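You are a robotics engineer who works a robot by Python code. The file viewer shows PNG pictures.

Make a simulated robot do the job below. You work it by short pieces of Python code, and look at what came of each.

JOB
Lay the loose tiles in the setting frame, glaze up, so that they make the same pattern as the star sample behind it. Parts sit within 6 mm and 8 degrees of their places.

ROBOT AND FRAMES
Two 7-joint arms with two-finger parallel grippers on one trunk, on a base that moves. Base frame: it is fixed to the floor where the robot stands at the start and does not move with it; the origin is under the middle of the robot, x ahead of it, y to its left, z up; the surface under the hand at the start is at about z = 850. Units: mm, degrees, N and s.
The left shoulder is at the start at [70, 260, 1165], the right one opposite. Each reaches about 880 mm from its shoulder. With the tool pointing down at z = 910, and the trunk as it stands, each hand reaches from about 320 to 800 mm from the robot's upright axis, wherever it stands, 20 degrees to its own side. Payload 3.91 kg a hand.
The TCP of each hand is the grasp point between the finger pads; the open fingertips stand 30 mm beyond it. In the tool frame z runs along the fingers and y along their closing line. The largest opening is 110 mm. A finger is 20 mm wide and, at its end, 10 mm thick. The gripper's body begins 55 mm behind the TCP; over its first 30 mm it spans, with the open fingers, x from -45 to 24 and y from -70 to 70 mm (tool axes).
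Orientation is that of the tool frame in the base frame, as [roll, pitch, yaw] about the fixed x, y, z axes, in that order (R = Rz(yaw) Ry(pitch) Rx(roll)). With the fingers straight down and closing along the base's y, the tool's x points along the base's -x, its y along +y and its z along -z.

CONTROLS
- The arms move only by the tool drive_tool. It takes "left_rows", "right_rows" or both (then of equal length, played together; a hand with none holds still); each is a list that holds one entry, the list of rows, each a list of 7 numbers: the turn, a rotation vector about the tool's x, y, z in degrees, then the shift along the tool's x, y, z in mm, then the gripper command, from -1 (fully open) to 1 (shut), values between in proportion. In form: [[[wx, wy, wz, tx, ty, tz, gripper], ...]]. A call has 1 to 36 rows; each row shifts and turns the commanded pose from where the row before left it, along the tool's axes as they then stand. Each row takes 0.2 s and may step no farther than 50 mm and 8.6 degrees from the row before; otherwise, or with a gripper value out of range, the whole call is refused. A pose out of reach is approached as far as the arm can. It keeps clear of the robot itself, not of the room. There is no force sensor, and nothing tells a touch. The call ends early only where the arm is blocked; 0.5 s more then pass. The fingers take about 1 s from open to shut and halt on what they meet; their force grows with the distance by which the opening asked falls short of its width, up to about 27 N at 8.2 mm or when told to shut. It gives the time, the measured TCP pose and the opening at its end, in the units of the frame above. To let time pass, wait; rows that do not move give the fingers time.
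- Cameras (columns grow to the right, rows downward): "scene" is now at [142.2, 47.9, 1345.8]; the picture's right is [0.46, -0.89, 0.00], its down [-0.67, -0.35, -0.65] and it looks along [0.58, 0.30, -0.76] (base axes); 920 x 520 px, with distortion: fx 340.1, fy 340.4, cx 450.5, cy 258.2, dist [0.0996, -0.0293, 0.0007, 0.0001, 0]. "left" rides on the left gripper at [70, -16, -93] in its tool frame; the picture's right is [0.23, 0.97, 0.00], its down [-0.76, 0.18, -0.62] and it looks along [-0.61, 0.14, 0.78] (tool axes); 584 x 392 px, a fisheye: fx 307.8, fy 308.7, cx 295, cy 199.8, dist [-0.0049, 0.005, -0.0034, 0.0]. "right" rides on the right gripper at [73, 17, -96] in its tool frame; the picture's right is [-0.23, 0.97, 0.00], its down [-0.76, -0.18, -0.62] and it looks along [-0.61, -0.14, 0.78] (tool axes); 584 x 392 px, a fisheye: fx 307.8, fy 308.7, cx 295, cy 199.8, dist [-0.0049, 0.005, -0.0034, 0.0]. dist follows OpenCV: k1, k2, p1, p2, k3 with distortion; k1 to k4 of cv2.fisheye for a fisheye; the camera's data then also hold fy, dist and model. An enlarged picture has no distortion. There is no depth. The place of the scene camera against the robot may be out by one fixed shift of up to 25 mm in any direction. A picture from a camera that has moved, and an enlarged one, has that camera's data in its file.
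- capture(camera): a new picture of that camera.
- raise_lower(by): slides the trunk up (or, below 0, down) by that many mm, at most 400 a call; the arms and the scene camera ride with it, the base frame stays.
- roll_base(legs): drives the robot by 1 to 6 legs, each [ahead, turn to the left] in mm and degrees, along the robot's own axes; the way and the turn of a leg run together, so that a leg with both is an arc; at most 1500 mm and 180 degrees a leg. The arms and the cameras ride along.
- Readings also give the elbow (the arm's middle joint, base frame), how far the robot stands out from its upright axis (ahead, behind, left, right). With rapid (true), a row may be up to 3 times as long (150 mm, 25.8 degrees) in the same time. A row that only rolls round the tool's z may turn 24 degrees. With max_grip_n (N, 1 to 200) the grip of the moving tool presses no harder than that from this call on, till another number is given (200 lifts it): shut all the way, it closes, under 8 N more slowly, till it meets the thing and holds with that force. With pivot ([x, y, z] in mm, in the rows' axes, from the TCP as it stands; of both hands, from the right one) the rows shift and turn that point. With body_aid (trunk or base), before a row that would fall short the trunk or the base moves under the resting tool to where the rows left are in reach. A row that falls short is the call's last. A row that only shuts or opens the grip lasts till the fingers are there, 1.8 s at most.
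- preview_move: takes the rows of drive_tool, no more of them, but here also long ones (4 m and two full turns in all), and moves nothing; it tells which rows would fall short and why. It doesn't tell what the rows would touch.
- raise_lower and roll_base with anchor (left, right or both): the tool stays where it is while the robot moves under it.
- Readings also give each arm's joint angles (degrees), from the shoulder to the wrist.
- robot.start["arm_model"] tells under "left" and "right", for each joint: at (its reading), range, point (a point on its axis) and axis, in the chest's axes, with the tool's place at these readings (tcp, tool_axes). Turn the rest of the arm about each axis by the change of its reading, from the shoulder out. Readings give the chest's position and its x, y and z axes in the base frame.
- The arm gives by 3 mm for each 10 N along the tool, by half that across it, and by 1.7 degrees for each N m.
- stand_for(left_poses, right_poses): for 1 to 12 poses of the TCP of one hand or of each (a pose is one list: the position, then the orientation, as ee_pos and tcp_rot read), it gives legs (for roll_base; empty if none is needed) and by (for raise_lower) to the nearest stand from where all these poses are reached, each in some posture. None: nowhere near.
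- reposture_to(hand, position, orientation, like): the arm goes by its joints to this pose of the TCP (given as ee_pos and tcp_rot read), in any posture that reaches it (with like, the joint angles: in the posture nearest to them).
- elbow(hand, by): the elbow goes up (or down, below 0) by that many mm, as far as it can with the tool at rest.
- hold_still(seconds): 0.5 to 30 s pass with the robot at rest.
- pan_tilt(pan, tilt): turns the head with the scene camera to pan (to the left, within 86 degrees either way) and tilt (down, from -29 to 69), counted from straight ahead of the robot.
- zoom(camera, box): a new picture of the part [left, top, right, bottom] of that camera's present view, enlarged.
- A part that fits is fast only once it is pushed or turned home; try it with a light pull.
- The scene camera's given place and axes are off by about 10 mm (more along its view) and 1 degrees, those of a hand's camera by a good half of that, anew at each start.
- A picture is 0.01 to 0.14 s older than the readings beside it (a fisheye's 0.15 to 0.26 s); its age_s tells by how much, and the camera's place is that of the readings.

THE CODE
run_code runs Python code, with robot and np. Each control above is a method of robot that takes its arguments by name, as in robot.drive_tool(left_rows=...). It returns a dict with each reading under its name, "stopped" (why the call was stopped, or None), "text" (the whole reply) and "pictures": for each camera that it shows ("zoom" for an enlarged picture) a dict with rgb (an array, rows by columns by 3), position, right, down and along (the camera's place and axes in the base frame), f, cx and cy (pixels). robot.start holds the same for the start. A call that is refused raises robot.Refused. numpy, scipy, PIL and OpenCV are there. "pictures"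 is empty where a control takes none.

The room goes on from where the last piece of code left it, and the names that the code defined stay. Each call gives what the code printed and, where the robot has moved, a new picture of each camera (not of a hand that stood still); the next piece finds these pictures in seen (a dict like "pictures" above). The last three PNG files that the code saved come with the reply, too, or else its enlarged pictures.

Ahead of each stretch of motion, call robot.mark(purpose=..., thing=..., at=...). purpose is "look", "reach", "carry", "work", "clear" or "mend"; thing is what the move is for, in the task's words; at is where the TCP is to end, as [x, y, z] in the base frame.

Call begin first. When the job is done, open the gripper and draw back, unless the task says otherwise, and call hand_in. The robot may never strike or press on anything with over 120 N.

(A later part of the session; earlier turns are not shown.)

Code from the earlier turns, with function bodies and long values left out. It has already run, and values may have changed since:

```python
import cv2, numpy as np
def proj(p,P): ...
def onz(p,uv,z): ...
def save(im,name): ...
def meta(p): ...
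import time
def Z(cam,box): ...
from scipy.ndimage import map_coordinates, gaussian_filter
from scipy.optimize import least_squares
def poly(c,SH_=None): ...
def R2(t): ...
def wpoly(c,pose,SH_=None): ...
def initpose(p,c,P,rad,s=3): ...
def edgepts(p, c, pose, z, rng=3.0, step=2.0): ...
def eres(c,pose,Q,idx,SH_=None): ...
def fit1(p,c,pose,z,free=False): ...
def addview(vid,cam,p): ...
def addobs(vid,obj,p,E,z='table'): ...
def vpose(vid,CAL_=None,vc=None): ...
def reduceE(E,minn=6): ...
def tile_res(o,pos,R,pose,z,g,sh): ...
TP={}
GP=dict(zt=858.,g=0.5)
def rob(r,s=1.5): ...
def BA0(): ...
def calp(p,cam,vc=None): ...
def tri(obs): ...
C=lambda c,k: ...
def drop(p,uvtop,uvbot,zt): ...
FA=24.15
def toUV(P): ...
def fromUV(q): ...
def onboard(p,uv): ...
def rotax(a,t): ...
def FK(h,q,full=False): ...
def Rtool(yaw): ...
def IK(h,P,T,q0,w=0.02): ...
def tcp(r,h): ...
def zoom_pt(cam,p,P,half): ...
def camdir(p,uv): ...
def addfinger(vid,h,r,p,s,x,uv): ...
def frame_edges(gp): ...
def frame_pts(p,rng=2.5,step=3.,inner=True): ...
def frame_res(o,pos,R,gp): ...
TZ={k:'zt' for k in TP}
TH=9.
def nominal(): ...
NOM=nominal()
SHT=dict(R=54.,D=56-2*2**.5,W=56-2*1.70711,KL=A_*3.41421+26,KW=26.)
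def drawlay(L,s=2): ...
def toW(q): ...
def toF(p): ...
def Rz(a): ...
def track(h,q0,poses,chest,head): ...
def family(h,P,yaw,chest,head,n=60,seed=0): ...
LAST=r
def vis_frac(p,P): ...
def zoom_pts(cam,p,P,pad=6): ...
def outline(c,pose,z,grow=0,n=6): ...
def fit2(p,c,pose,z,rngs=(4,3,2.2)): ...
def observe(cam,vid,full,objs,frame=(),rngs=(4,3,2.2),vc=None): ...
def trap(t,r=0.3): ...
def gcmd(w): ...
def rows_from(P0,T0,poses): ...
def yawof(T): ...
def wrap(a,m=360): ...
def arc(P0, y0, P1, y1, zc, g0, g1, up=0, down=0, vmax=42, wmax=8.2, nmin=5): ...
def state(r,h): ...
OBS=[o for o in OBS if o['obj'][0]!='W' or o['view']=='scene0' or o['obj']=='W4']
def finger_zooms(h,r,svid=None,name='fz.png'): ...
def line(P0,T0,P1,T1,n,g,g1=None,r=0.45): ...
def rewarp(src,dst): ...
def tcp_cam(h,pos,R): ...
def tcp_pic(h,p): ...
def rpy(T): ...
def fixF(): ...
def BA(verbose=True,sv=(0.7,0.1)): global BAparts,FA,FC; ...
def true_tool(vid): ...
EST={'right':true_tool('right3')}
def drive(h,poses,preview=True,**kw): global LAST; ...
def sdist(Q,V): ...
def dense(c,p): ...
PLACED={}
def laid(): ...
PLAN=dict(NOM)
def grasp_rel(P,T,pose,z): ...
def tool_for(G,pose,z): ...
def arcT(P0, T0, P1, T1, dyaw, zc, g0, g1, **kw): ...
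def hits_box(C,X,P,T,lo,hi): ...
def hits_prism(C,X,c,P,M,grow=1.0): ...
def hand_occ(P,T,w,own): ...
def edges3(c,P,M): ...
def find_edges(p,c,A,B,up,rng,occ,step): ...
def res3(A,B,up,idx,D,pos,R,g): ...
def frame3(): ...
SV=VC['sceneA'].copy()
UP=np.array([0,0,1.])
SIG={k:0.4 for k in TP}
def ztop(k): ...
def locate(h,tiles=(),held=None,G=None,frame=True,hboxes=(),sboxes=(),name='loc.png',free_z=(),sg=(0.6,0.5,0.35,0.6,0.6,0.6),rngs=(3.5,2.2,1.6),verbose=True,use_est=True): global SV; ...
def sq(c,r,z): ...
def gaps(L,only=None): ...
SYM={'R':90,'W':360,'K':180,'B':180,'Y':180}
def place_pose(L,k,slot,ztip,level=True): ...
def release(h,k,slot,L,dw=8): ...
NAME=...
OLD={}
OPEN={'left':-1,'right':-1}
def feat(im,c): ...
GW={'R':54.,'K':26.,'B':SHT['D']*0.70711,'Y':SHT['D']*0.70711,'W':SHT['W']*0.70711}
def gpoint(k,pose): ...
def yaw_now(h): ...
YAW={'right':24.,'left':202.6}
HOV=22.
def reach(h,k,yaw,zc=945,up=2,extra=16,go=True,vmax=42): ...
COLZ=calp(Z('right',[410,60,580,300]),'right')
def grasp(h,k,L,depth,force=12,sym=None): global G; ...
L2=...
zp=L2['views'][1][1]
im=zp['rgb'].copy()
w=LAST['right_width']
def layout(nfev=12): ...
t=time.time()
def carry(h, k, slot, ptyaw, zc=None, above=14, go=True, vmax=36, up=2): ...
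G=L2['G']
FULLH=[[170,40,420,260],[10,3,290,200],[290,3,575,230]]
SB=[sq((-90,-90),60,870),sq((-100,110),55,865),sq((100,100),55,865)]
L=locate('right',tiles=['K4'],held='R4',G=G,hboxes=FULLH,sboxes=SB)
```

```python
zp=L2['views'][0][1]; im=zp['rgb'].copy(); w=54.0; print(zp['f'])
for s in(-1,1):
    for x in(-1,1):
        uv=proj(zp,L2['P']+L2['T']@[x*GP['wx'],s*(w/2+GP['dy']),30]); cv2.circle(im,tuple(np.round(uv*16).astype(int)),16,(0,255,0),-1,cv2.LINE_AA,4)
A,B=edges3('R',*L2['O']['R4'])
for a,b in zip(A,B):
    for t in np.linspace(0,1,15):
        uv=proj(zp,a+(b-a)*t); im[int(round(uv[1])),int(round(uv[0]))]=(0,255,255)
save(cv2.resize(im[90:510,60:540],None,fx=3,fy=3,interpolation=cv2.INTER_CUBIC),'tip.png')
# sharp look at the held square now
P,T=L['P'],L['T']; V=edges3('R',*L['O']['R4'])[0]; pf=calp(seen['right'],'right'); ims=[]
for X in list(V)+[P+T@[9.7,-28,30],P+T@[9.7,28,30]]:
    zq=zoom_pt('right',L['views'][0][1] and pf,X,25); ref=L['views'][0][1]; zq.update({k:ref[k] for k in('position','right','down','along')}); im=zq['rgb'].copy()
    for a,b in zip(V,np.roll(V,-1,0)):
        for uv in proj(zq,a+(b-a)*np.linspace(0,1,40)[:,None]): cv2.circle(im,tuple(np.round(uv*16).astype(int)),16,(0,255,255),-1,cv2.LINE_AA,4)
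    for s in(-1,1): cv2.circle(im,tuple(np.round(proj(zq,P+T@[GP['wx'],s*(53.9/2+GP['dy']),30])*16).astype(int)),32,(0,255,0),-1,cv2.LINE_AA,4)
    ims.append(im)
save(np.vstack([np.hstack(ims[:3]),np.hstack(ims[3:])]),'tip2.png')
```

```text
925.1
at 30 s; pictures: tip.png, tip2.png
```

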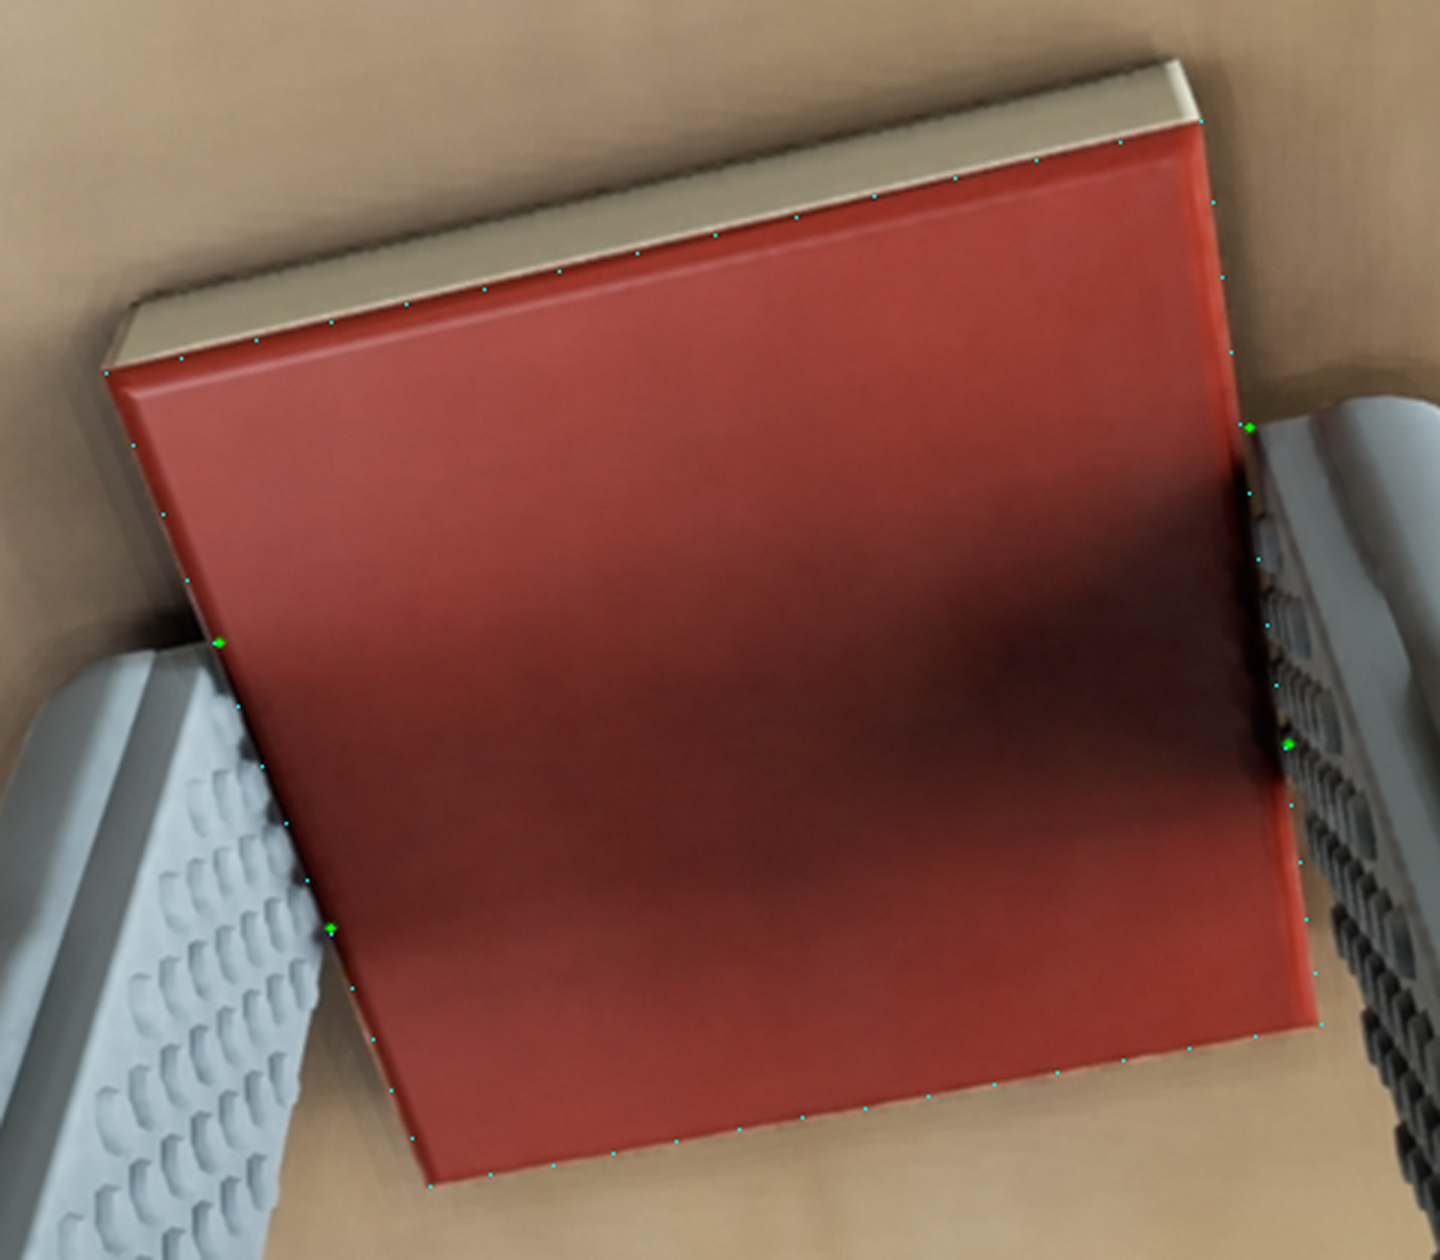

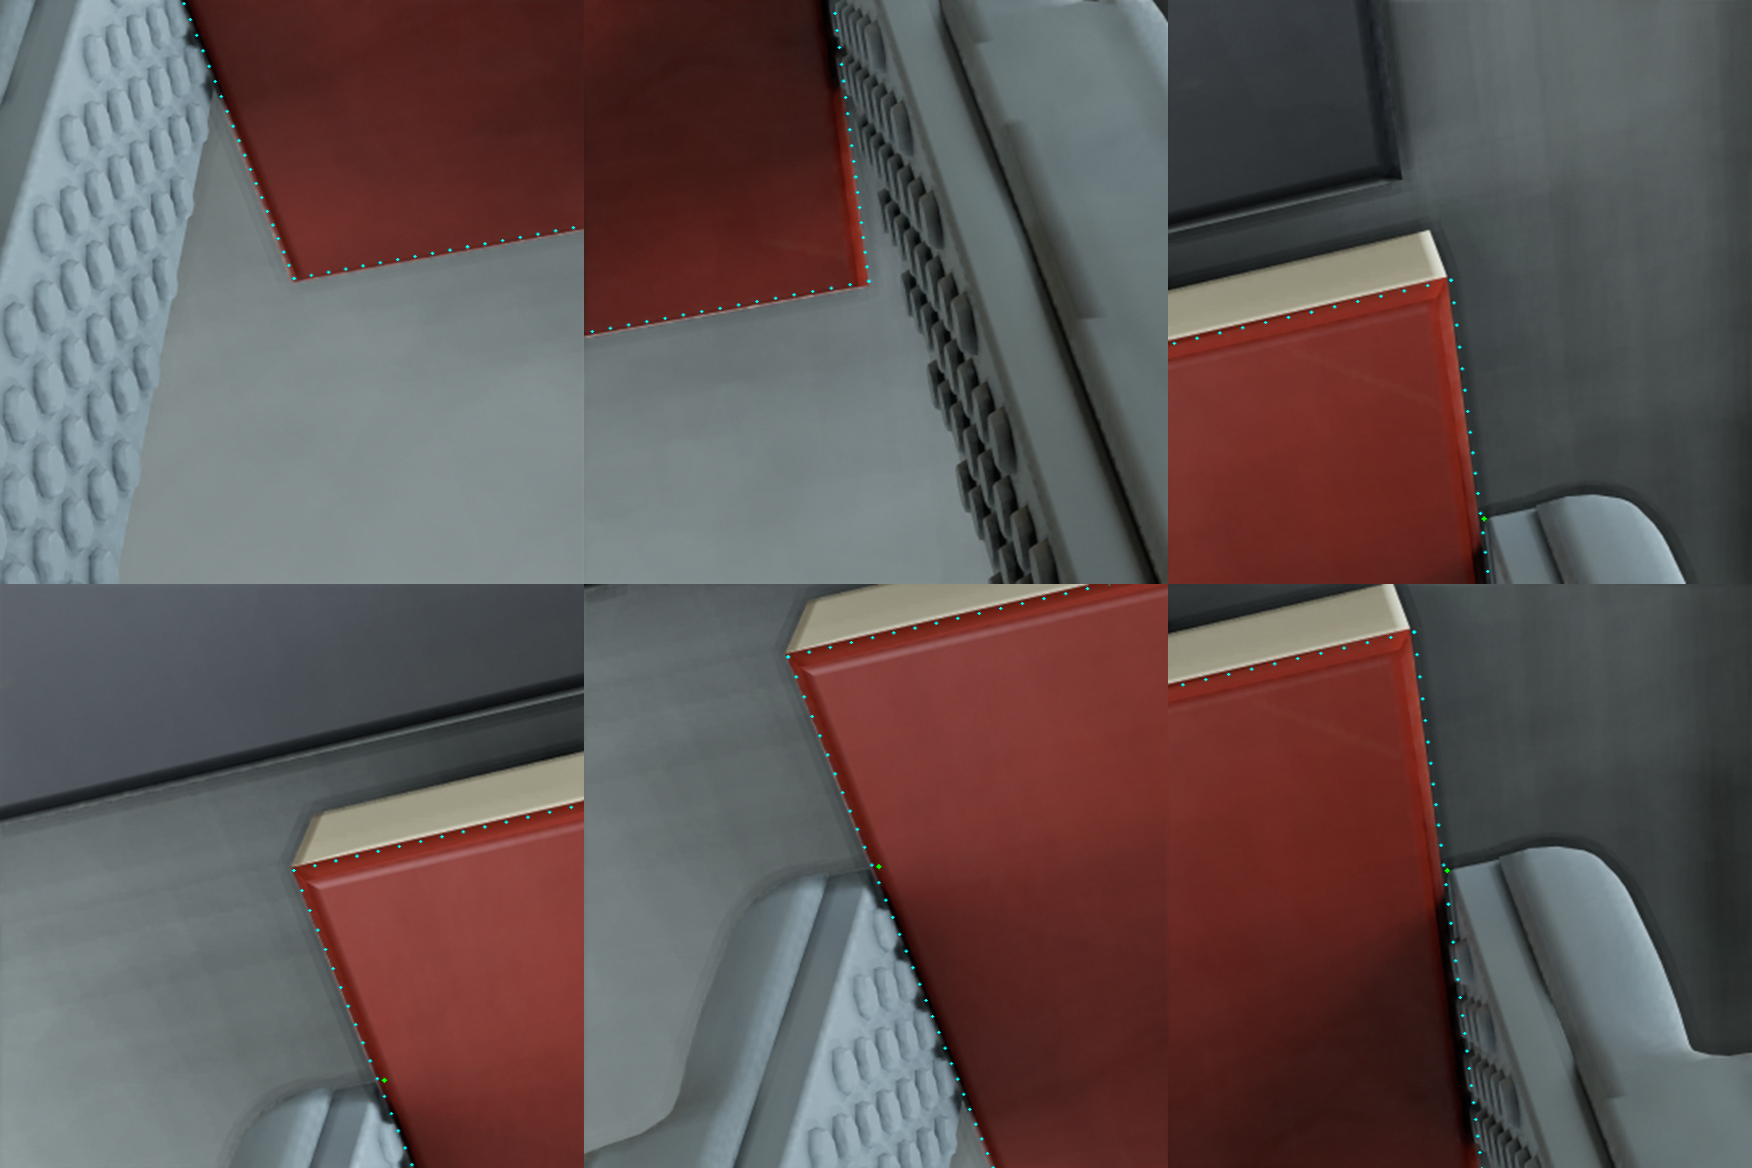

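```python
GP['zf']-=0.5
def lower(h,k,slot,L,ztip=None,ztile=None,n=4,hold=1):
    global G
    EST[h]=(L['P'],L['T']); G=L['G']
    if ztile is not None: ztip=ztile+(G['o'][2]-30)
    P1,T1,tp=place_pose(L,k,slot,ztip,level=False)
    T1=Rtool(yawof(T1)) if k[0]!='K' else T1; P1[:2]=(np.r_[tp[:2],0]-T1@G['o'])[:2]
    poses=line(*EST[h],P1,T1,n,1.0); poses+=[poses[-1]]*hold
    robot.mark(purpose='carry',thing=NAME[k[0]],at=[float(x) for x in P1])
    drive(h,poses,preview=False)
lower('right','R4','R@225',L,ztile=GP['zf']+TH-0.1)
L=locate('right',tiles=['K4'],held='R4',G=G,hboxes=FULLH,sboxes=SB[:1],sg=(.4,.3,.4,.6,.6,.4))
print(PLAN['R@225'])
```

```text
5 rows; right pos [429.3  74.  897.6] rot [179.9, -0.2, -65.9] w 53.8 q [105.7, 12.2, -113.4, 119.1, -65.5, 4.2, 103.2] t 31.0 stopped None err [ 1.  -0.3  1.1] [-0.22  0.01  0.16]
tool [428.08  74.15 897.6 ] [179.87  -0.21 -65.88] vs est [-0.2  -0.17  1.09] [-0.25  0.04  0.17] sd [0.25 0.14 0.27 0.09 0.09 0.07]
scene d [ 0.07 -0.01  0.04  0.    0.   -0.  ]
held d [ 0.28  0.04 -0.35  0.02 -0.28 -0.04] sd [0.12 0.06 0.2  0.29 0.22 0.14] uv [-68.45 -68.54] ang 0.08 bottom above floor 1.34 tilt [-0.1   0.75] depth 4.92
{'K4': ([-0.14, 0.14, -0.02, -0.01], 0.23)}
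edges [('r', 'K4', 1, 0.04), ('r', 'R4', 4, 0.14), ('r', 'F', 1, 0.01), ('r', 'K4', 3, 0.06), ('r', 'R4', 2, 0.25), ('r', 'F', 1, 0.08), ('r', 'K4', 1, 0.02), ('r', 'R4', 3, 0.18), ('r', 'F', 2, 0.09), ('s', 'F', 2, 0.01)]
[-68.09896258 -68.09472434  -0.1275808 ]
at 31 s; pictures: scene, right, loc.png
```

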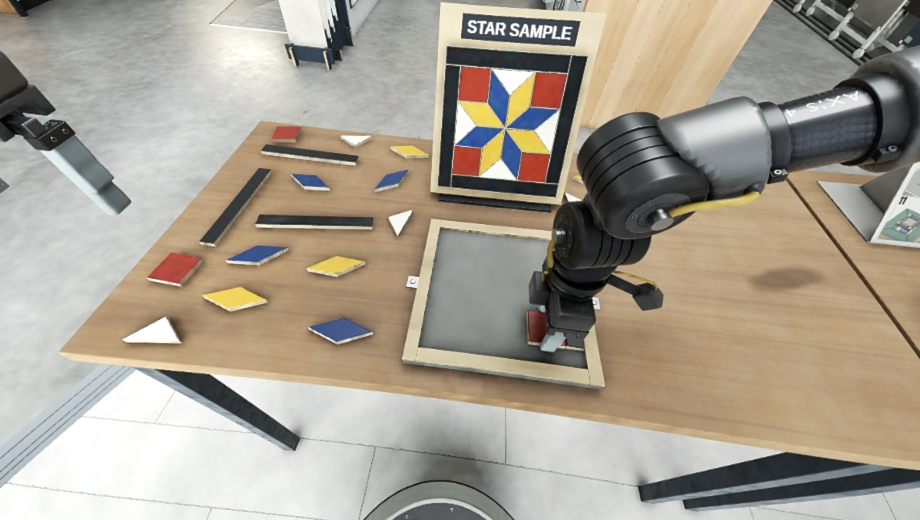

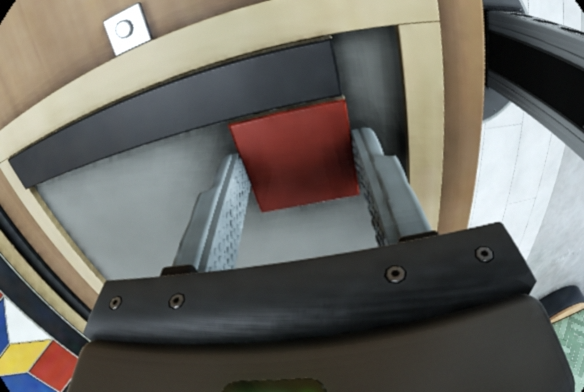

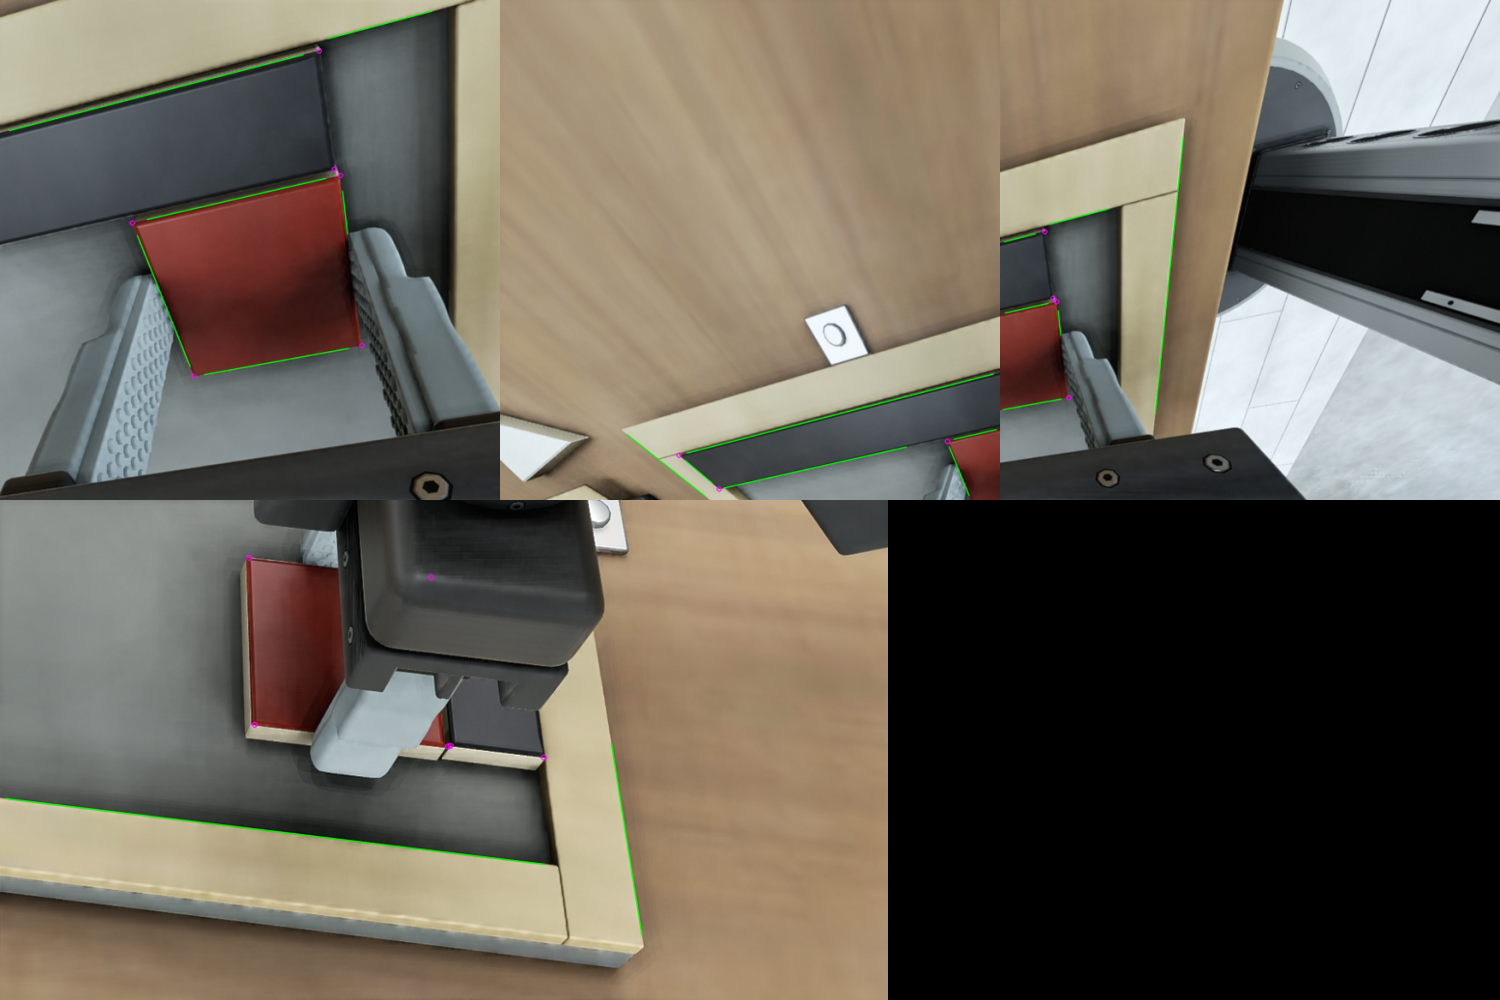

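```python
EST['right']=(L['P'],L['T'])
release('right','R4','R@225',L)
L3=locate('right',tiles=['K4','R4'],free_z=['R4'],hboxes=FULLH,sboxes=SB[:1],name=None)
EST['right']=(L3['P'],L3['T']); TP['R4']=L3['tiles']['R4'][0]
def withdraw(h,P1,yaw,zc,thing,w=None,up=2):
    P0,T0=EST[h]; y0=yaw_now(h); g=OPEN[h] if w is None else gcmd(w)
    poses=arcT(P0,T0,np.array(P1,float),Rtool(yaw),yaw-y0,zc,OPEN[h],g,up=up,down=0)
    robot.mark(purpose='clear',thing=thing,at=[float(x) for x in P1]); drive(h,poses); YAW[h]=yaw; OPEN[h]=g
withdraw('right',np.r_[R2(22.8)@[310,-490],975],0,965,NAME['R'])
def survey(ks=None,name='sv.png',boxes=None,h='left',free_z=(),sig=0.8):
    ks=ks or list(PLACED.values()); old=dict(SIG)
    for k in ks: SIG[k]=max(SIG[k],sig)
    S=locate(h,tiles=ks,free_z=free_z,sboxes=boxes or [sq((a,b),75,870) for a in(70,-70) for b in(70,-70)],name=name,verbose=False)
    SIG.update(old); sl={v:s for s,v in PLACED.items()}
    for k in ks:
        p,dz,sd=S['tiles'][k]; n=sum(len(o[2])//2 for o in S['obs'] if o[1]==k); e=toF(p)-NOM[sl[k]] if k in sl else p-TP[k]; e[2]=wrap(e[2],SYM[k[0]])
        print(k,sl.get(k),'off nominal',e.round(2),'moved',(p-TP[k]).round(2),'dz',round(dz,2),'sd',sd.round(2),'edges',n)
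        if sd[:2].max()<0.45: TP[k]=p; SIG[k]=0.25
    return S
EST['left']=true_tool('left1')
S=survey()
```

```text
1 rows; right pos [427.6  74.6 896.8] rot [179.9, -0.2, -65.9] w 62.0 q [105.6, 12.1, -113.4, 119.0, -65.4, 4.1, 103.3] t 31.8 stopped None err [-0.5  0.4 -0.8] [ 0.02 -0.03 -0.02]
tool [428.01  74.37 895.81] [179.9   -0.2  -65.93] vs est [-0.07  0.22 -1.8 ] [ 0.02 -0.02 -0.05] sd [0.23 0.14 0.23 0.09 0.08 0.07]
scene d [ 0.04 -0.02  0.03  0.    0.   -0.  ]
{'K4': ([-0.14, 0.03, -0.07, -0.01], 0.22), 'R4': ([-0.05, 0.59, 0.05, 0.08], 0.21)}
edges [('r', 'K4', 2, 0.02), ('r', 'R4', 4, 0.28), ('r', 'F', 1, 0.01), ('r', 'K4', 3, 0.07), ('r', 'R4', 2, 1.58), ('r', 'F', 1, 0.06), ('r', 'K4', 2, 0.07), ('r', 'R4', 3, 0.58), ('r', 'F', 2, 0.07), ('s', 'F', 2, 0.01)]
Traceback (most recent call last):
  File "code38", line 10, in <module>
    withdraw('right',np.r_[R2(22.8)@[310,-490],975],0,965,NAME['R'])
    ~~~~~~~~^^^^^^^^^^^^^^^^^^^^^^^^^^^^^^^^^^^^^^^^^^^^^^^^^^^^^^^^
  File "code38", line 9, in withdraw
    robot.mark(purpose='clear',thing=thing,at=[float(x) for x in P1]); drive(h,poses); YAW[h]=yaw; OPEN[h]=g
                                                                       ~~~~~^^^^^^^^^
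  File "code28", line 9, in drive
    if 'every row is in reach' not in pv: raise RuntimeError(pv)
                                          ^^^^^^^^^^^^^^^^^^^^^^
RuntimeError: right hand would fall short: row 14, 15 (row 14: joint 3, 5 at its end (1 is at the shoulder); short by 16.0 mm and 3.0 degrees; another posture of the arm reaches the last pose; with body_aid the robot looks for a place from which the rows are in reach)
at 32 s; pictures: scene, right, 234_zoom.png, 235_zoom.png, 237_zoom.png
```

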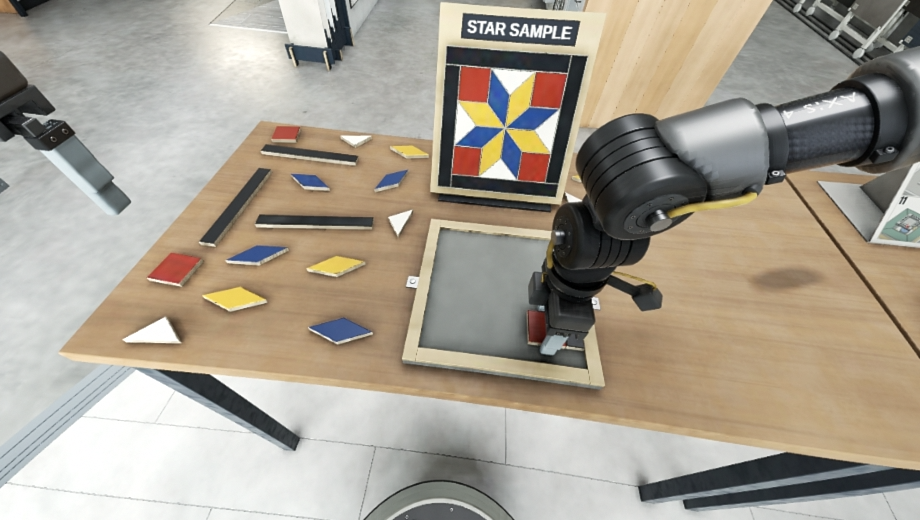

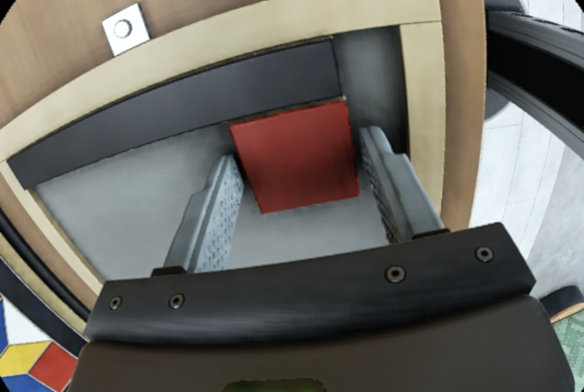

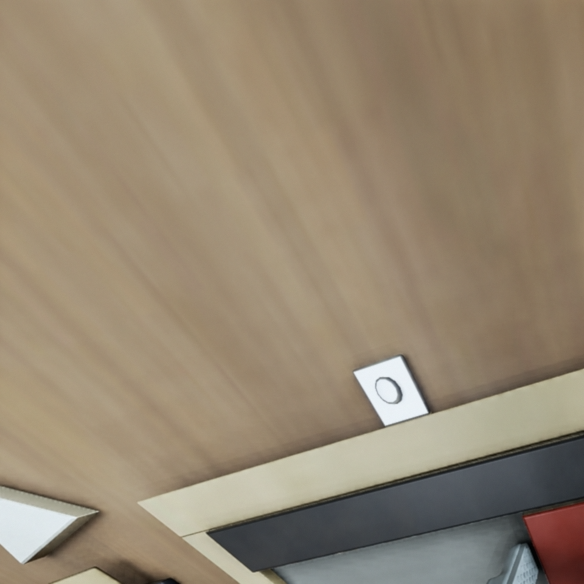

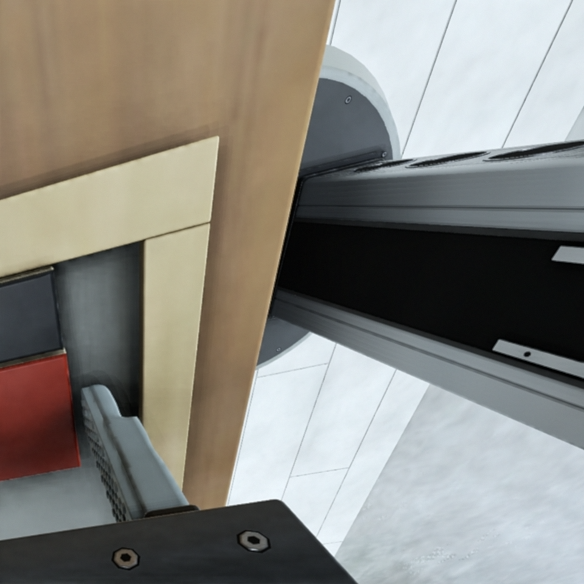

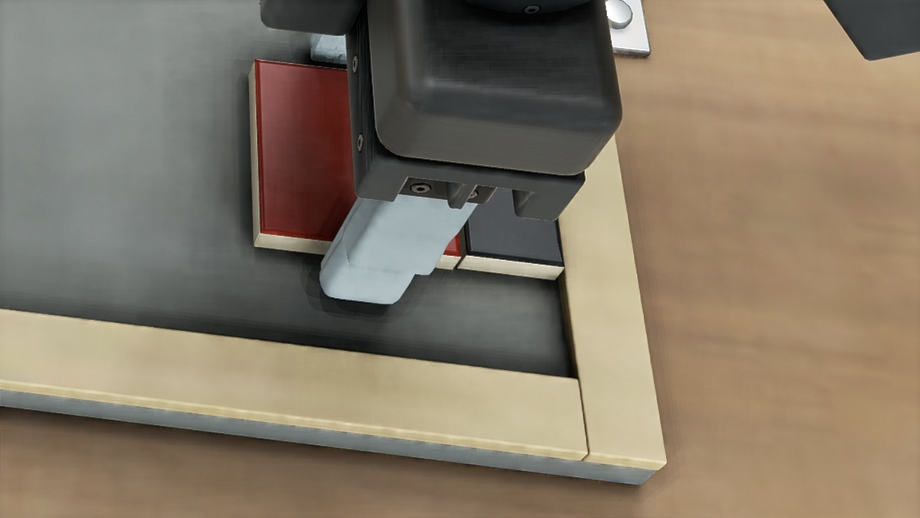

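```python
EST['right']=(L3['P']+[0,0,0.8],L3['T'])
for c in ([380,-450,955],[420,-450,950],[400,-400,950]):
    P0,T0=EST['right']; P1=np.r_[R2(22.8)@c[:2],c[2]]
    pv=robot.preview_move(right_rows=[rows_from(P0,T0,arcT(P0,T0,P1,Rtool(0),0-yaw_now('right'),948,OPEN['right'],OPEN['right'],up=2))])['text']; print(c,pv)
    if 'every row' in pv: break
withdraw('right',P1,0,948,NAME['R'])
def survey(ks=None,name='sv.png',boxes=None,h='left',free_z=(),sig=0.8):
    ks=ks or list(PLACED.values()); old=dict(SIG)
    for k in ks: SIG[k]=max(SIG[k],sig)
    S=locate(h,tiles=ks,free_z=free_z,sboxes=boxes or [sq((a,b),75,870) for a in(70,-70) for b in(70,-70)],name=name,verbose=False)
    SIG.update(old); sl={v:s for s,v in PLACED.items()}
    for k in ks:
        p,dz,sd=S['tiles'][k]; n=sum(len(o[2])//2 for o in S['obs'] if o[1]==k); e=toF(p)-NOM[sl[k]] if k in sl else p-TP[k]; e[2]=wrap(e[2],SYM[k[0]])
        print(k,sl.get(k),'off nominal',e.round(2),'moved',(p-TP[k]).round(2),'dz',round(dz,2),'sd',sd.round(2),'edges',n)
        if sd[:2].max()<0.45: TP[k]=p; SIG[k]=0.25
    return S
EST['left']=true_tool('left1')
S=survey()
```

```text
[380, -450, 955] every row is in reach
15 rows; right pos [ 523.5 -268.5  953.2] rot [-179.6, 0.4, -0.2] w 62.0 q [127.5, 69.8, -126.8, 126.1, -81.7, 9.6, -14.1] t 35.1 stopped None err [-1.2 -0.9 -1.8] [ 0.4  0.4 -0.2]
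K4 K@270 off nominal [ 0.2  -0.78 -0.19] moved [-0.09 -0.02 -0.02] dz -0.01 sd [0.2  0.16 0.07 0.12] edges 6
R4 R@225 off nominal [-0.36 -0.39  0.1 ] moved [ 0.26  0.12 -0.04] dz 0.0 sd [0.45 0.91 0.28 0.12] edges 2
at 35 s; pictures: scene, right, sv.png
```

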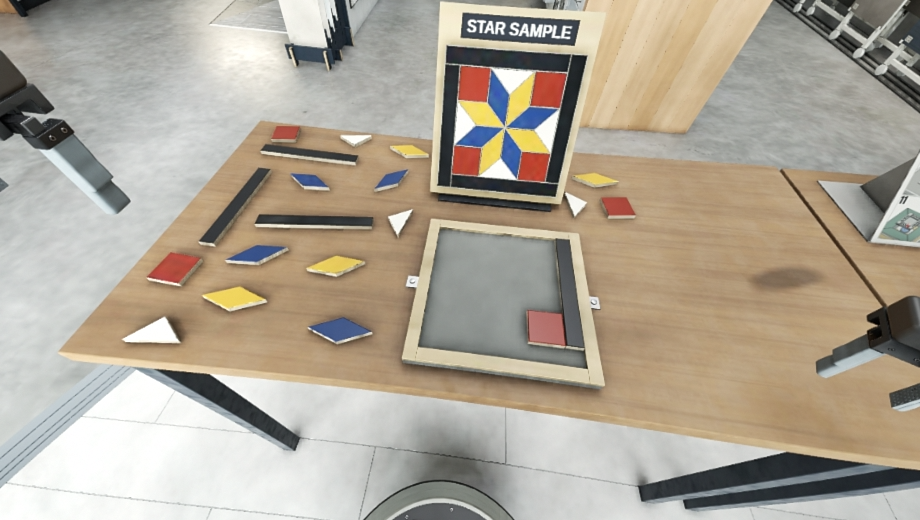

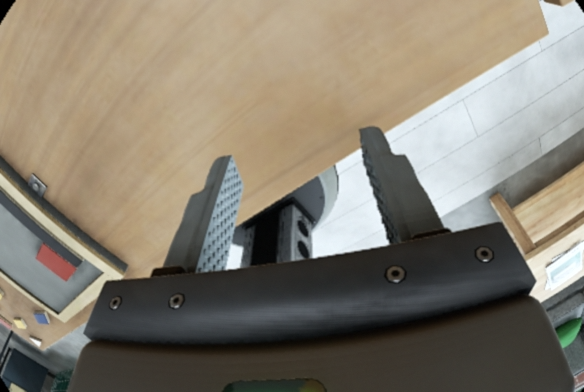

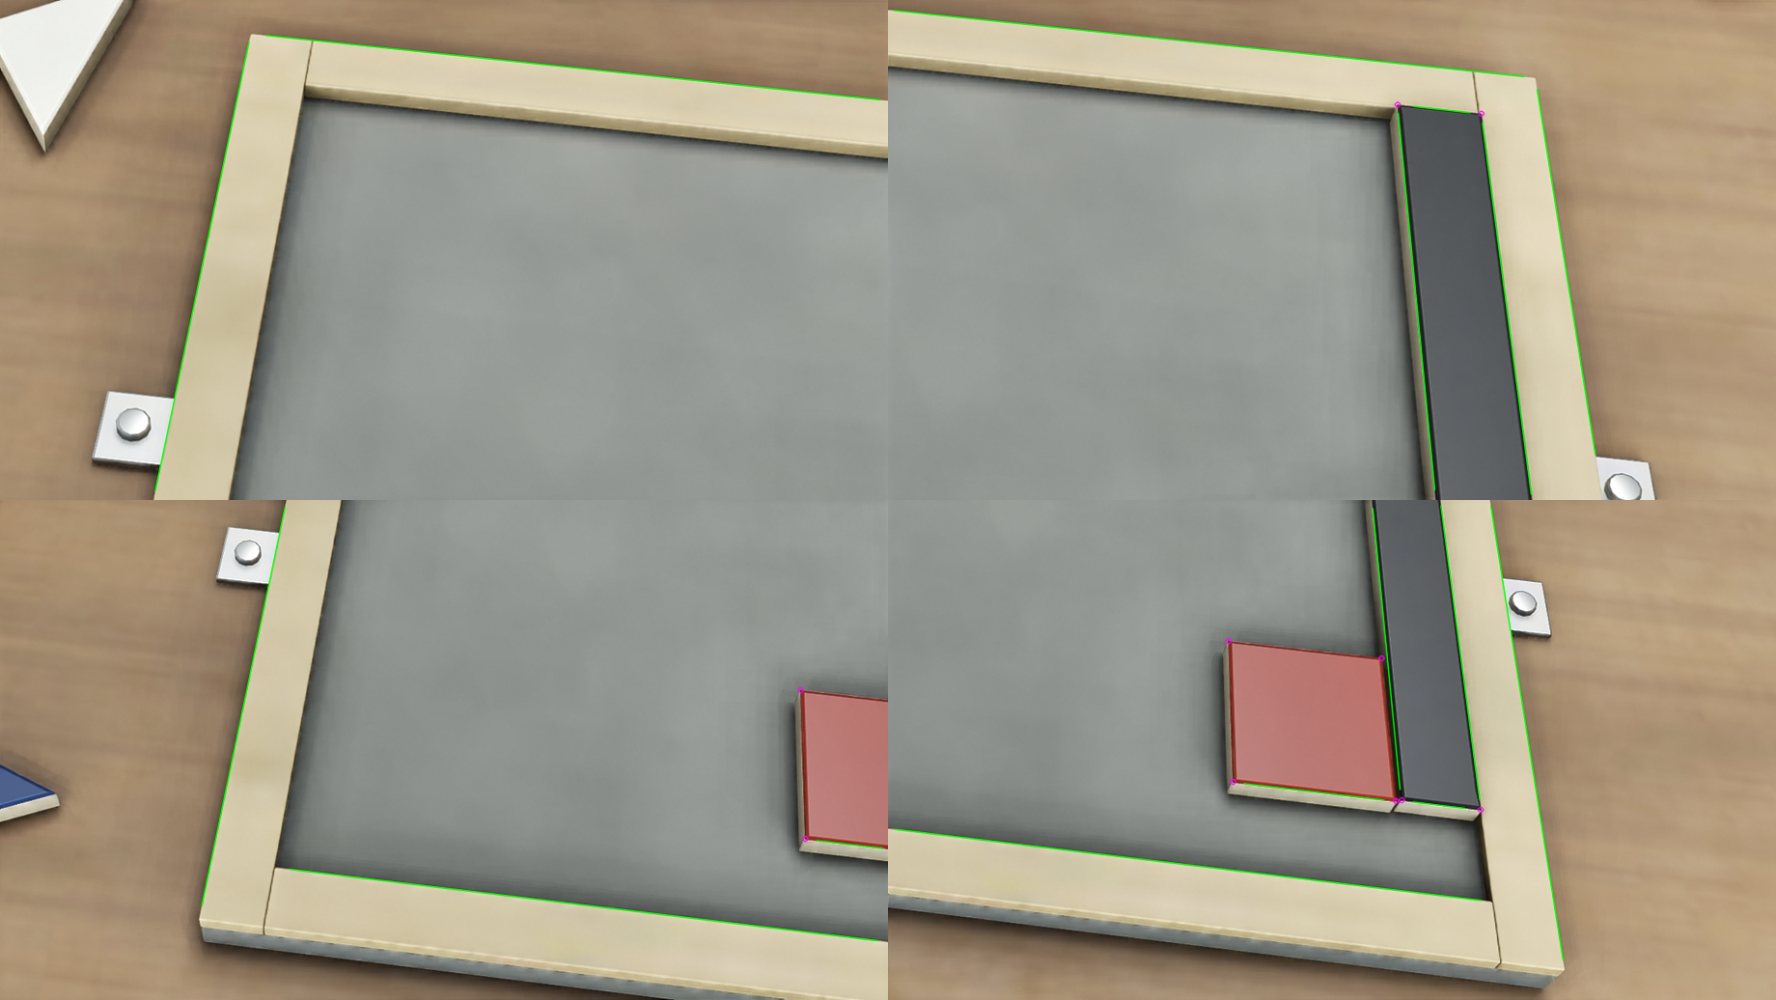

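```python
CH=1.1
def find_edges(p,c,A,B,up,rng,occ,step):
    im=p['rgb']; key='_f'+c
    if key not in p: p[key]=gaussian_filter(im.astype(np.float32).mean(2)/200 if c=='F' else feat(im,c),0.6)
    F=p[key]; H,W=F.shape; out=[]; ts=np.arange(-rng,rng+1e-6,0.08); C=p['position']; nt=len(ts)
    for i in range(len(A)):
        a,b=A[i],B[i]; L=np.linalg.norm(b-a); d=(b-a)/L; n=np.cross(d,up); facing=(C-a)@n
        if c=='F' and facing>-3: continue
        ss=np.arange(3.5,L-3.4,step); Q=a+d*ss[:,None,None]+ts[None,:,None]*n; UV=proj(p,Q)
        ok=(UV.min((1,2))>2)&(UV[...,0].max(1)<W-3)&(UV[...,1].max(1)<H-3)
        if occ is not None: ok&=~(occ(C,Q[:,0])|occ(C,Q[:,-1])|occ(C,Q[:,nt//2]))
        for uv in UV[ok]:
            f=map_coordinates(F,[uv[:,1],uv[:,0]],order=1)
            if c in 'FW':
                if f[:5].mean()<(0.62 if c=='F' else 0.45): continue
            elif f[:5].mean()<0.05: continue
            if c=='F':
                col=im[int(uv[2,1]),int(uv[2,0])].astype(float)
                if not 0.05<(col[0]-col[2])/(col[0]+col[2]+8)<0.24: continue
            g=-np.gradient(gaussian_filter(f,1.5)); j=np.argmax(g); thr=0.5*g[j] if c!='W' or facing<0 else min(0.5*g[j],0.022)
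            for jj in range(2,j):
                if g[jj]>thr and g[jj]>=g[jj-1] and g[jj]>=g[jj+1] and (c in 'FW' or f[jj:jj+10].min()<0.75*f[max(0,jj-10):jj].max()): j=jj;break
            if j<3 or j>nt-4: continue
            hi=f[max(0,j-12):j].max(); lo=f[j:j+12].min()
            if hi<0.5 or hi-lo<(0.13 if c in 'FW' else 0.28): continue
            den=g[j-1]-2*g[j]+g[j+1]; dj=0.5*(g[j-1]-g[j+1])/den if den<0 else 0
            out.append((i,*(uv[j]+dj*(uv[j+1]-uv[j-1])/2)))
    return np.array(out).reshape(-1,3)
def res3(A,B,up,idx,D,pos,R,g):
    # model height = foot of the chamfer + 0.3 ; past 45 degrees the chamfer's top is the outline
    a=A[idx]; d=B[idx]-a; d=d/np.linalg.norm(d,axis=1)[:,None]; Dw=D@R
    if g:
        n=np.cross(d,up); a=a-0.3*up; far=((a-pos)*n).sum(1)>(pos-a)@up; a=a+CH*(up-n)*far[:,None]
    N=np.cross(a-pos,d); N/=np.linalg.norm(N,axis=1)[:,None]
    return (N*Dw).sum(1)*np.abs((a-pos)@up/(Dw@up))
SIG['R4']=0.5
S=survey(name=None)
chest=np.array([0.1,0.6,1169.5]); HEAD=22.8
P1=np.r_[TP['K2'][:2],980]
F=family('left',P1,TP['K2'][2],chest,HEAD,n=50)
for el,q in F[::3]: print(el.round(0),q.round(0))
q1=IK('left',Rz(-HEAD)@(P1-chest),Rtool(TP['K2'][2]-HEAD),[118,45,-128,62,-72,30,-75])[0]; print(q1.round(0))
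q0=np.array(LAST['left_joint angles'])
for s in np.linspace(0,1,9):
    P,T,pts,_=FK('left',q0+(q1-q0)*s,True); W=Rz(HEAD)@P+chest; E=Rz(HEAD)@pts[3]+chest
    print(toUV(W).round(0),W[2].round(0),'tilt',np.degrees(np.arccos(-T[2,2])).round(0),'elbow',toUV(E).round(0),E[2].round(0))
```

```text
K4 K@270 off nominal [ 0.2  -0.73 -0.19] moved [-0.02  0.04  0.01] dz 0.02 sd [0.2  0.16 0.07 0.12] edges 6
R4 R@225 off nominal [-0.31 -0.42  0.16] moved [0.33 0.11 0.02] dz 0.03 sd [0.18 0.16 0.16 0.12] edges 7
[ 429.  350. 1250.] [105.   9. 110.  48.  83.  26.  33.]
[ 377.  466. 1250.] [ 108.   37. -123.   48.  -83.   26.  -82.]
[ 428.  350. 1252.] [105.   9. 111.  49.  83.  26.  32.]
[ 423.  349. 1273.] [109.  10. 121.  55.  73.  35.  25.]
[ 418.  350. 1286.] [112.  10. 127.  59.  65.  39.  19.]
[ 370.  456. 1292.] [-62. 146.  30.  60. -62.  41. -66.]
[ 414.  352. 1296.] [114.  11. 131.  61.  59.  42.  15.]
[ 112.   36. -135.   53.  -76.   33.  -76.]
[-115.  463.] 1127.0 tilt 0.0 elbow [-344.  563.] 1429.0
[-120.  542.] 1107.0 tilt 13.0 elbow [-401.  621.] 1366.0
[-122.  587.] 1047.0 tilt 26.0 elbow [-421.  660.] 1283.0
[-105.  589.] 969.0 tilt 35.0 elbow [-401.  677.] 1202.0
[-70. 556.] 900.0 tilt 41.0 elbow [-345.  672.] 1142.0
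[-25. 512.] 856.0 tilt 41.0 elbow [-270.  648.] 1118.0
[ 24. 484.] 846.0 tilt 34.0 elbow [-193.  607.] 1134.0
[ 81. 490.] 881.0 tilt 20.0 elbow [-133.  555.] 1188.0
code40:47: RuntimeWarning: invalid value encountered in arccos
  print(toUV(W).round(0),W[2].round(0),'tilt',np.degrees(np.arccos(-T[2,2])).round(0),'elbow',toUV(E).round(0),E[2].round(0))
[140. 529.] 980.0 tilt nan elbow [-104.  495.] 1267.0
at 35 s; pictures: 251_zoom.png, 252_zoom.png, 253_zoom.png
```

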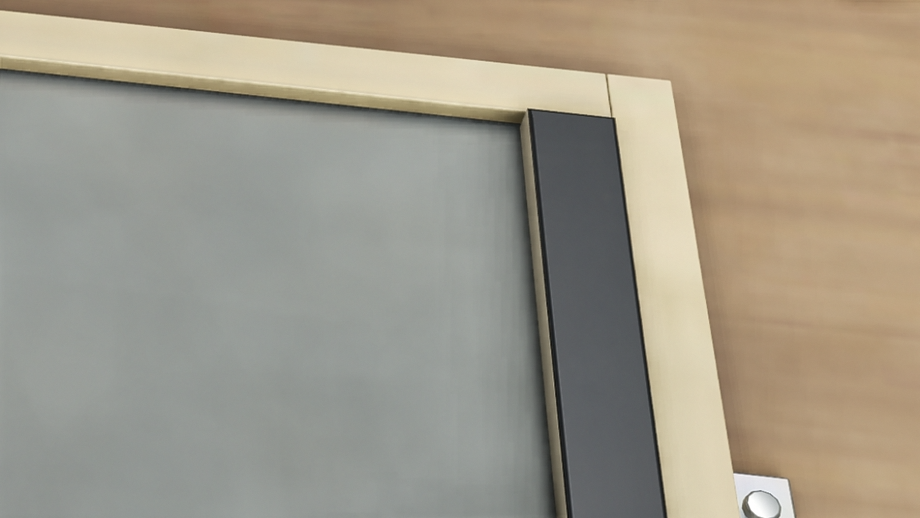

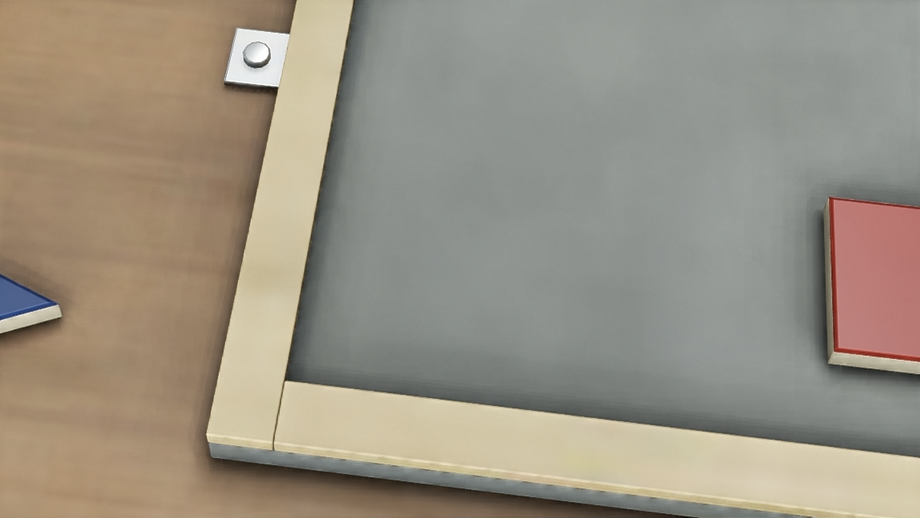

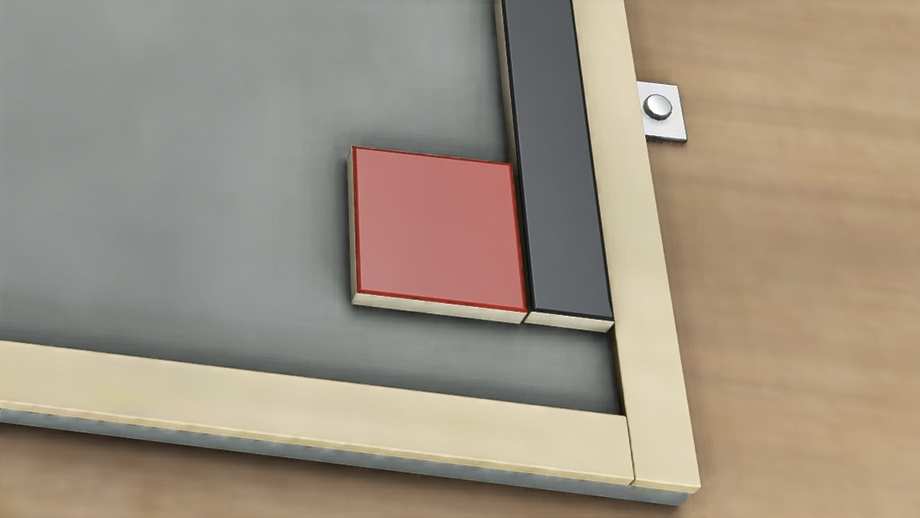

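```python
P1=np.r_[fromUV(toUV(TP['K2'])-[25,10]),1015]
q1,e=IK('left',Rz(-HEAD)@(P1-chest),Rtool(TP['K2'][2]-HEAD),[118,45,-135,62,-72,30,-75]); print(q1.round(0),e)
robot.mark(purpose='reach',thing='black border tile',at=[float(TP['K2'][0]),float(TP['K2'][1]),886.])
try:
    r=robot.reposture_to(hand='left',position=[float(x) for x in P1],orientation=[180,0,float(TP['K2'][2])],like=[float(x) for x in q1]); LAST=r; print(r['text'])
except robot.Refused as ex: print('refused',ex)
```

```text
[ 120.   39. -134.   65.  -78.   31.  -71.] 0.0008364222230618952
time: 41.0
left_ee_pos: [354.6, 684.3, 1014.4]
left_tcp_rot: [179.8, 0.2, 22.8]
left_width: 110.3
left_joint angles: [118.6, 39.9, -132.5, 64.1, -78.8, 29.6, -71.0]
left_elbow: [130.0, 580.5, 1293.4]
right_ee_pos: [524.2, -268.5, 953.5]
right_tcp_rot: [-179.8, 0.3, -0.1]
right_width: 62.0
right_joint angles: [127.9, 69.7, -127.5, 126.3, -81.4, 9.5, -13.8]
right_elbow: [424.2, -479.7, 1244.7]
trunk travel left (down, up): [-675.0, 265.0]
robot x, y, heading: [1.0, 0.2, 22.8]
stands out: [692.0, 284.0, 565.0, 684.0]
chest position: [0.2, -0.6, 1169.0]
chest axes: [[0.9221, 0.3869, -0.0002], [-0.3869, 0.9221, 0.0], [0.0002, 0.0001, 1.0]]
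head pan, tilt: [8.0, 52.0]
at 41 s; pictures: scene, left
```

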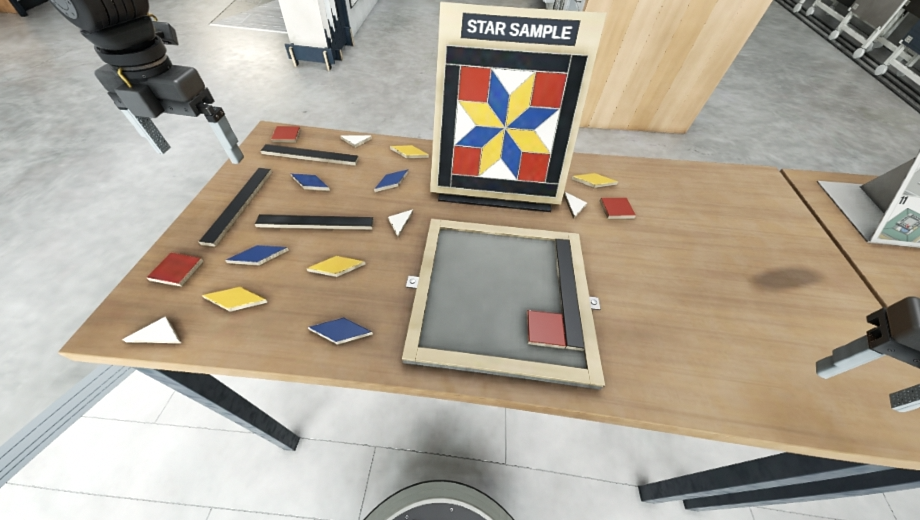

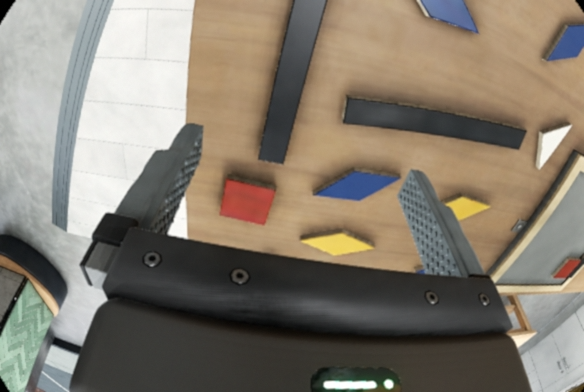

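```python
def retire(k):
    if any(o['obj']==k for o in OBS):
        for o in OBS:
            if o['obj']==k: o['obj']=k+'old'
        TP[k+'old']=OLD[k].copy(); TZ[k+'old']='zt'
for k in('K4','R4'): retire(k)
def tile_res(o,pos,R,pose,z,g,sh):
    c=o['obj'][0]; D=o['D']@R; V=wpoly(c,pose,sh); idx=o['idx']
    a=V[idx]; d=V[(idx+1)%len(V)]-a; d/=np.linalg.norm(d,axis=1)[:,None]
    n=np.c_[d[:,1],-d[:,0],np.zeros(len(d))]; a=np.c_[a,np.full(len(a),z-0.3)]
    far=((a-pos)*n).sum(1)>(pos-a)[:,2]; a=a+CH*(UP-n)*far[:,None]+n*(g-0.37)
    N=np.cross(a-pos,np.c_[d,np.zeros(len(d))]); N/=np.linalg.norm(N,axis=1)[:,None]
    return (N*D).sum(1)*500
print(observe('left','left2',seen['left'],['K2','K3','R2','B3','Y3','B2','B1','W2'],[(1,1),(-1,1)],rngs=(5,3,2)))
def finger_zooms(h,svid=None,name='fz.png',w=None):
    pf=robot.capture(camera=h)['pictures'][h]; P,T=tcp_pic(h,pf); w=w or LAST[h+'_width']; ims=[]; out={}
    for s in(-1,1):
        p=zoom_pt(h,calp(pf,h),P+T@[0,s*w/2,28],34); out[s]=p; q=calp(p,h); im=p['rgb'].copy()
        for x in(-1,1):
            uv=proj(q,P+T@[x*GP['wx'],s*(w/2+GP['dy']),30]); cv2.circle(im,tuple(np.round(uv*16).astype(int)),24,(255,0,0),-1,cv2.LINE_AA,4); print(s,x,uv.round(0))
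        ims.append(im)
    save(np.hstack(ims),name); ims=[]
    if svid:
        for s in(-1,1):
            p=zoom_pt('scene',calp(seen['scene'],'scene',SV),P+T@[0,s*w/2,26],24); out['s',s]=p; q=calp(p,'scene',SV); i2=p['rgb'].copy()
            for x in(-1,1):
                uv=proj(q,P+T@[x*GP['wx'],s*(w/2+GP['dy']),30]); cv2.circle(i2,tuple(np.round(uv*16).astype(int)),24,(255,0,0),-1,cv2.LINE_AA,4); print('scene',s,x,uv.round(0))
            ims.append(i2)
        save(np.hstack(ims),'s_'+name)
    return out
fz=finger_zooms('left','sceneA')
fzr=finger_zooms('right',None,'fzr.png'); addview('right9','right',fzr[1])
```

```text
{'K2': ([1.7, 1.7, -0.1], 3, 0.05), 'K3': ([1.1, 1.5, -0.1], 4, 0.1), 'R2': ([1.7, 1.7, -0.2], 4, 0.06), 'B3': ([1.2, 1.6, -0.2], 4, 0.02), 'Y3': ([1.4, 1.5, -0.3], 4, 0.05), 'B2': ([0.9, 1.1, -0.2], 4, 0.07), 'B1': ([0.7, 1.3, -0.1], 4, 0.05), 'W2': ([1.1, 0.2, 0.1], 2, 0.07), ('F', 1, 1): 1, ('F', -1, 1): 2}
-1 -1 [298. 411.]
-1 1 [308. 164.]
1 -1 [221. 380.]
1 1 [336. 178.]
scene -1 -1 [429. 320.]
scene -1 1 [507. 248.]
scene 1 -1 [441. 322.]
scene 1 1 [506. 247.]
-1 -1 [340. 395.]
-1 1 [248. 172.]
1 -1 [305. 402.]
1 1 [279. 152.]
at 41 s; pictures: fz.png, s_fz.png, fzr.png
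```

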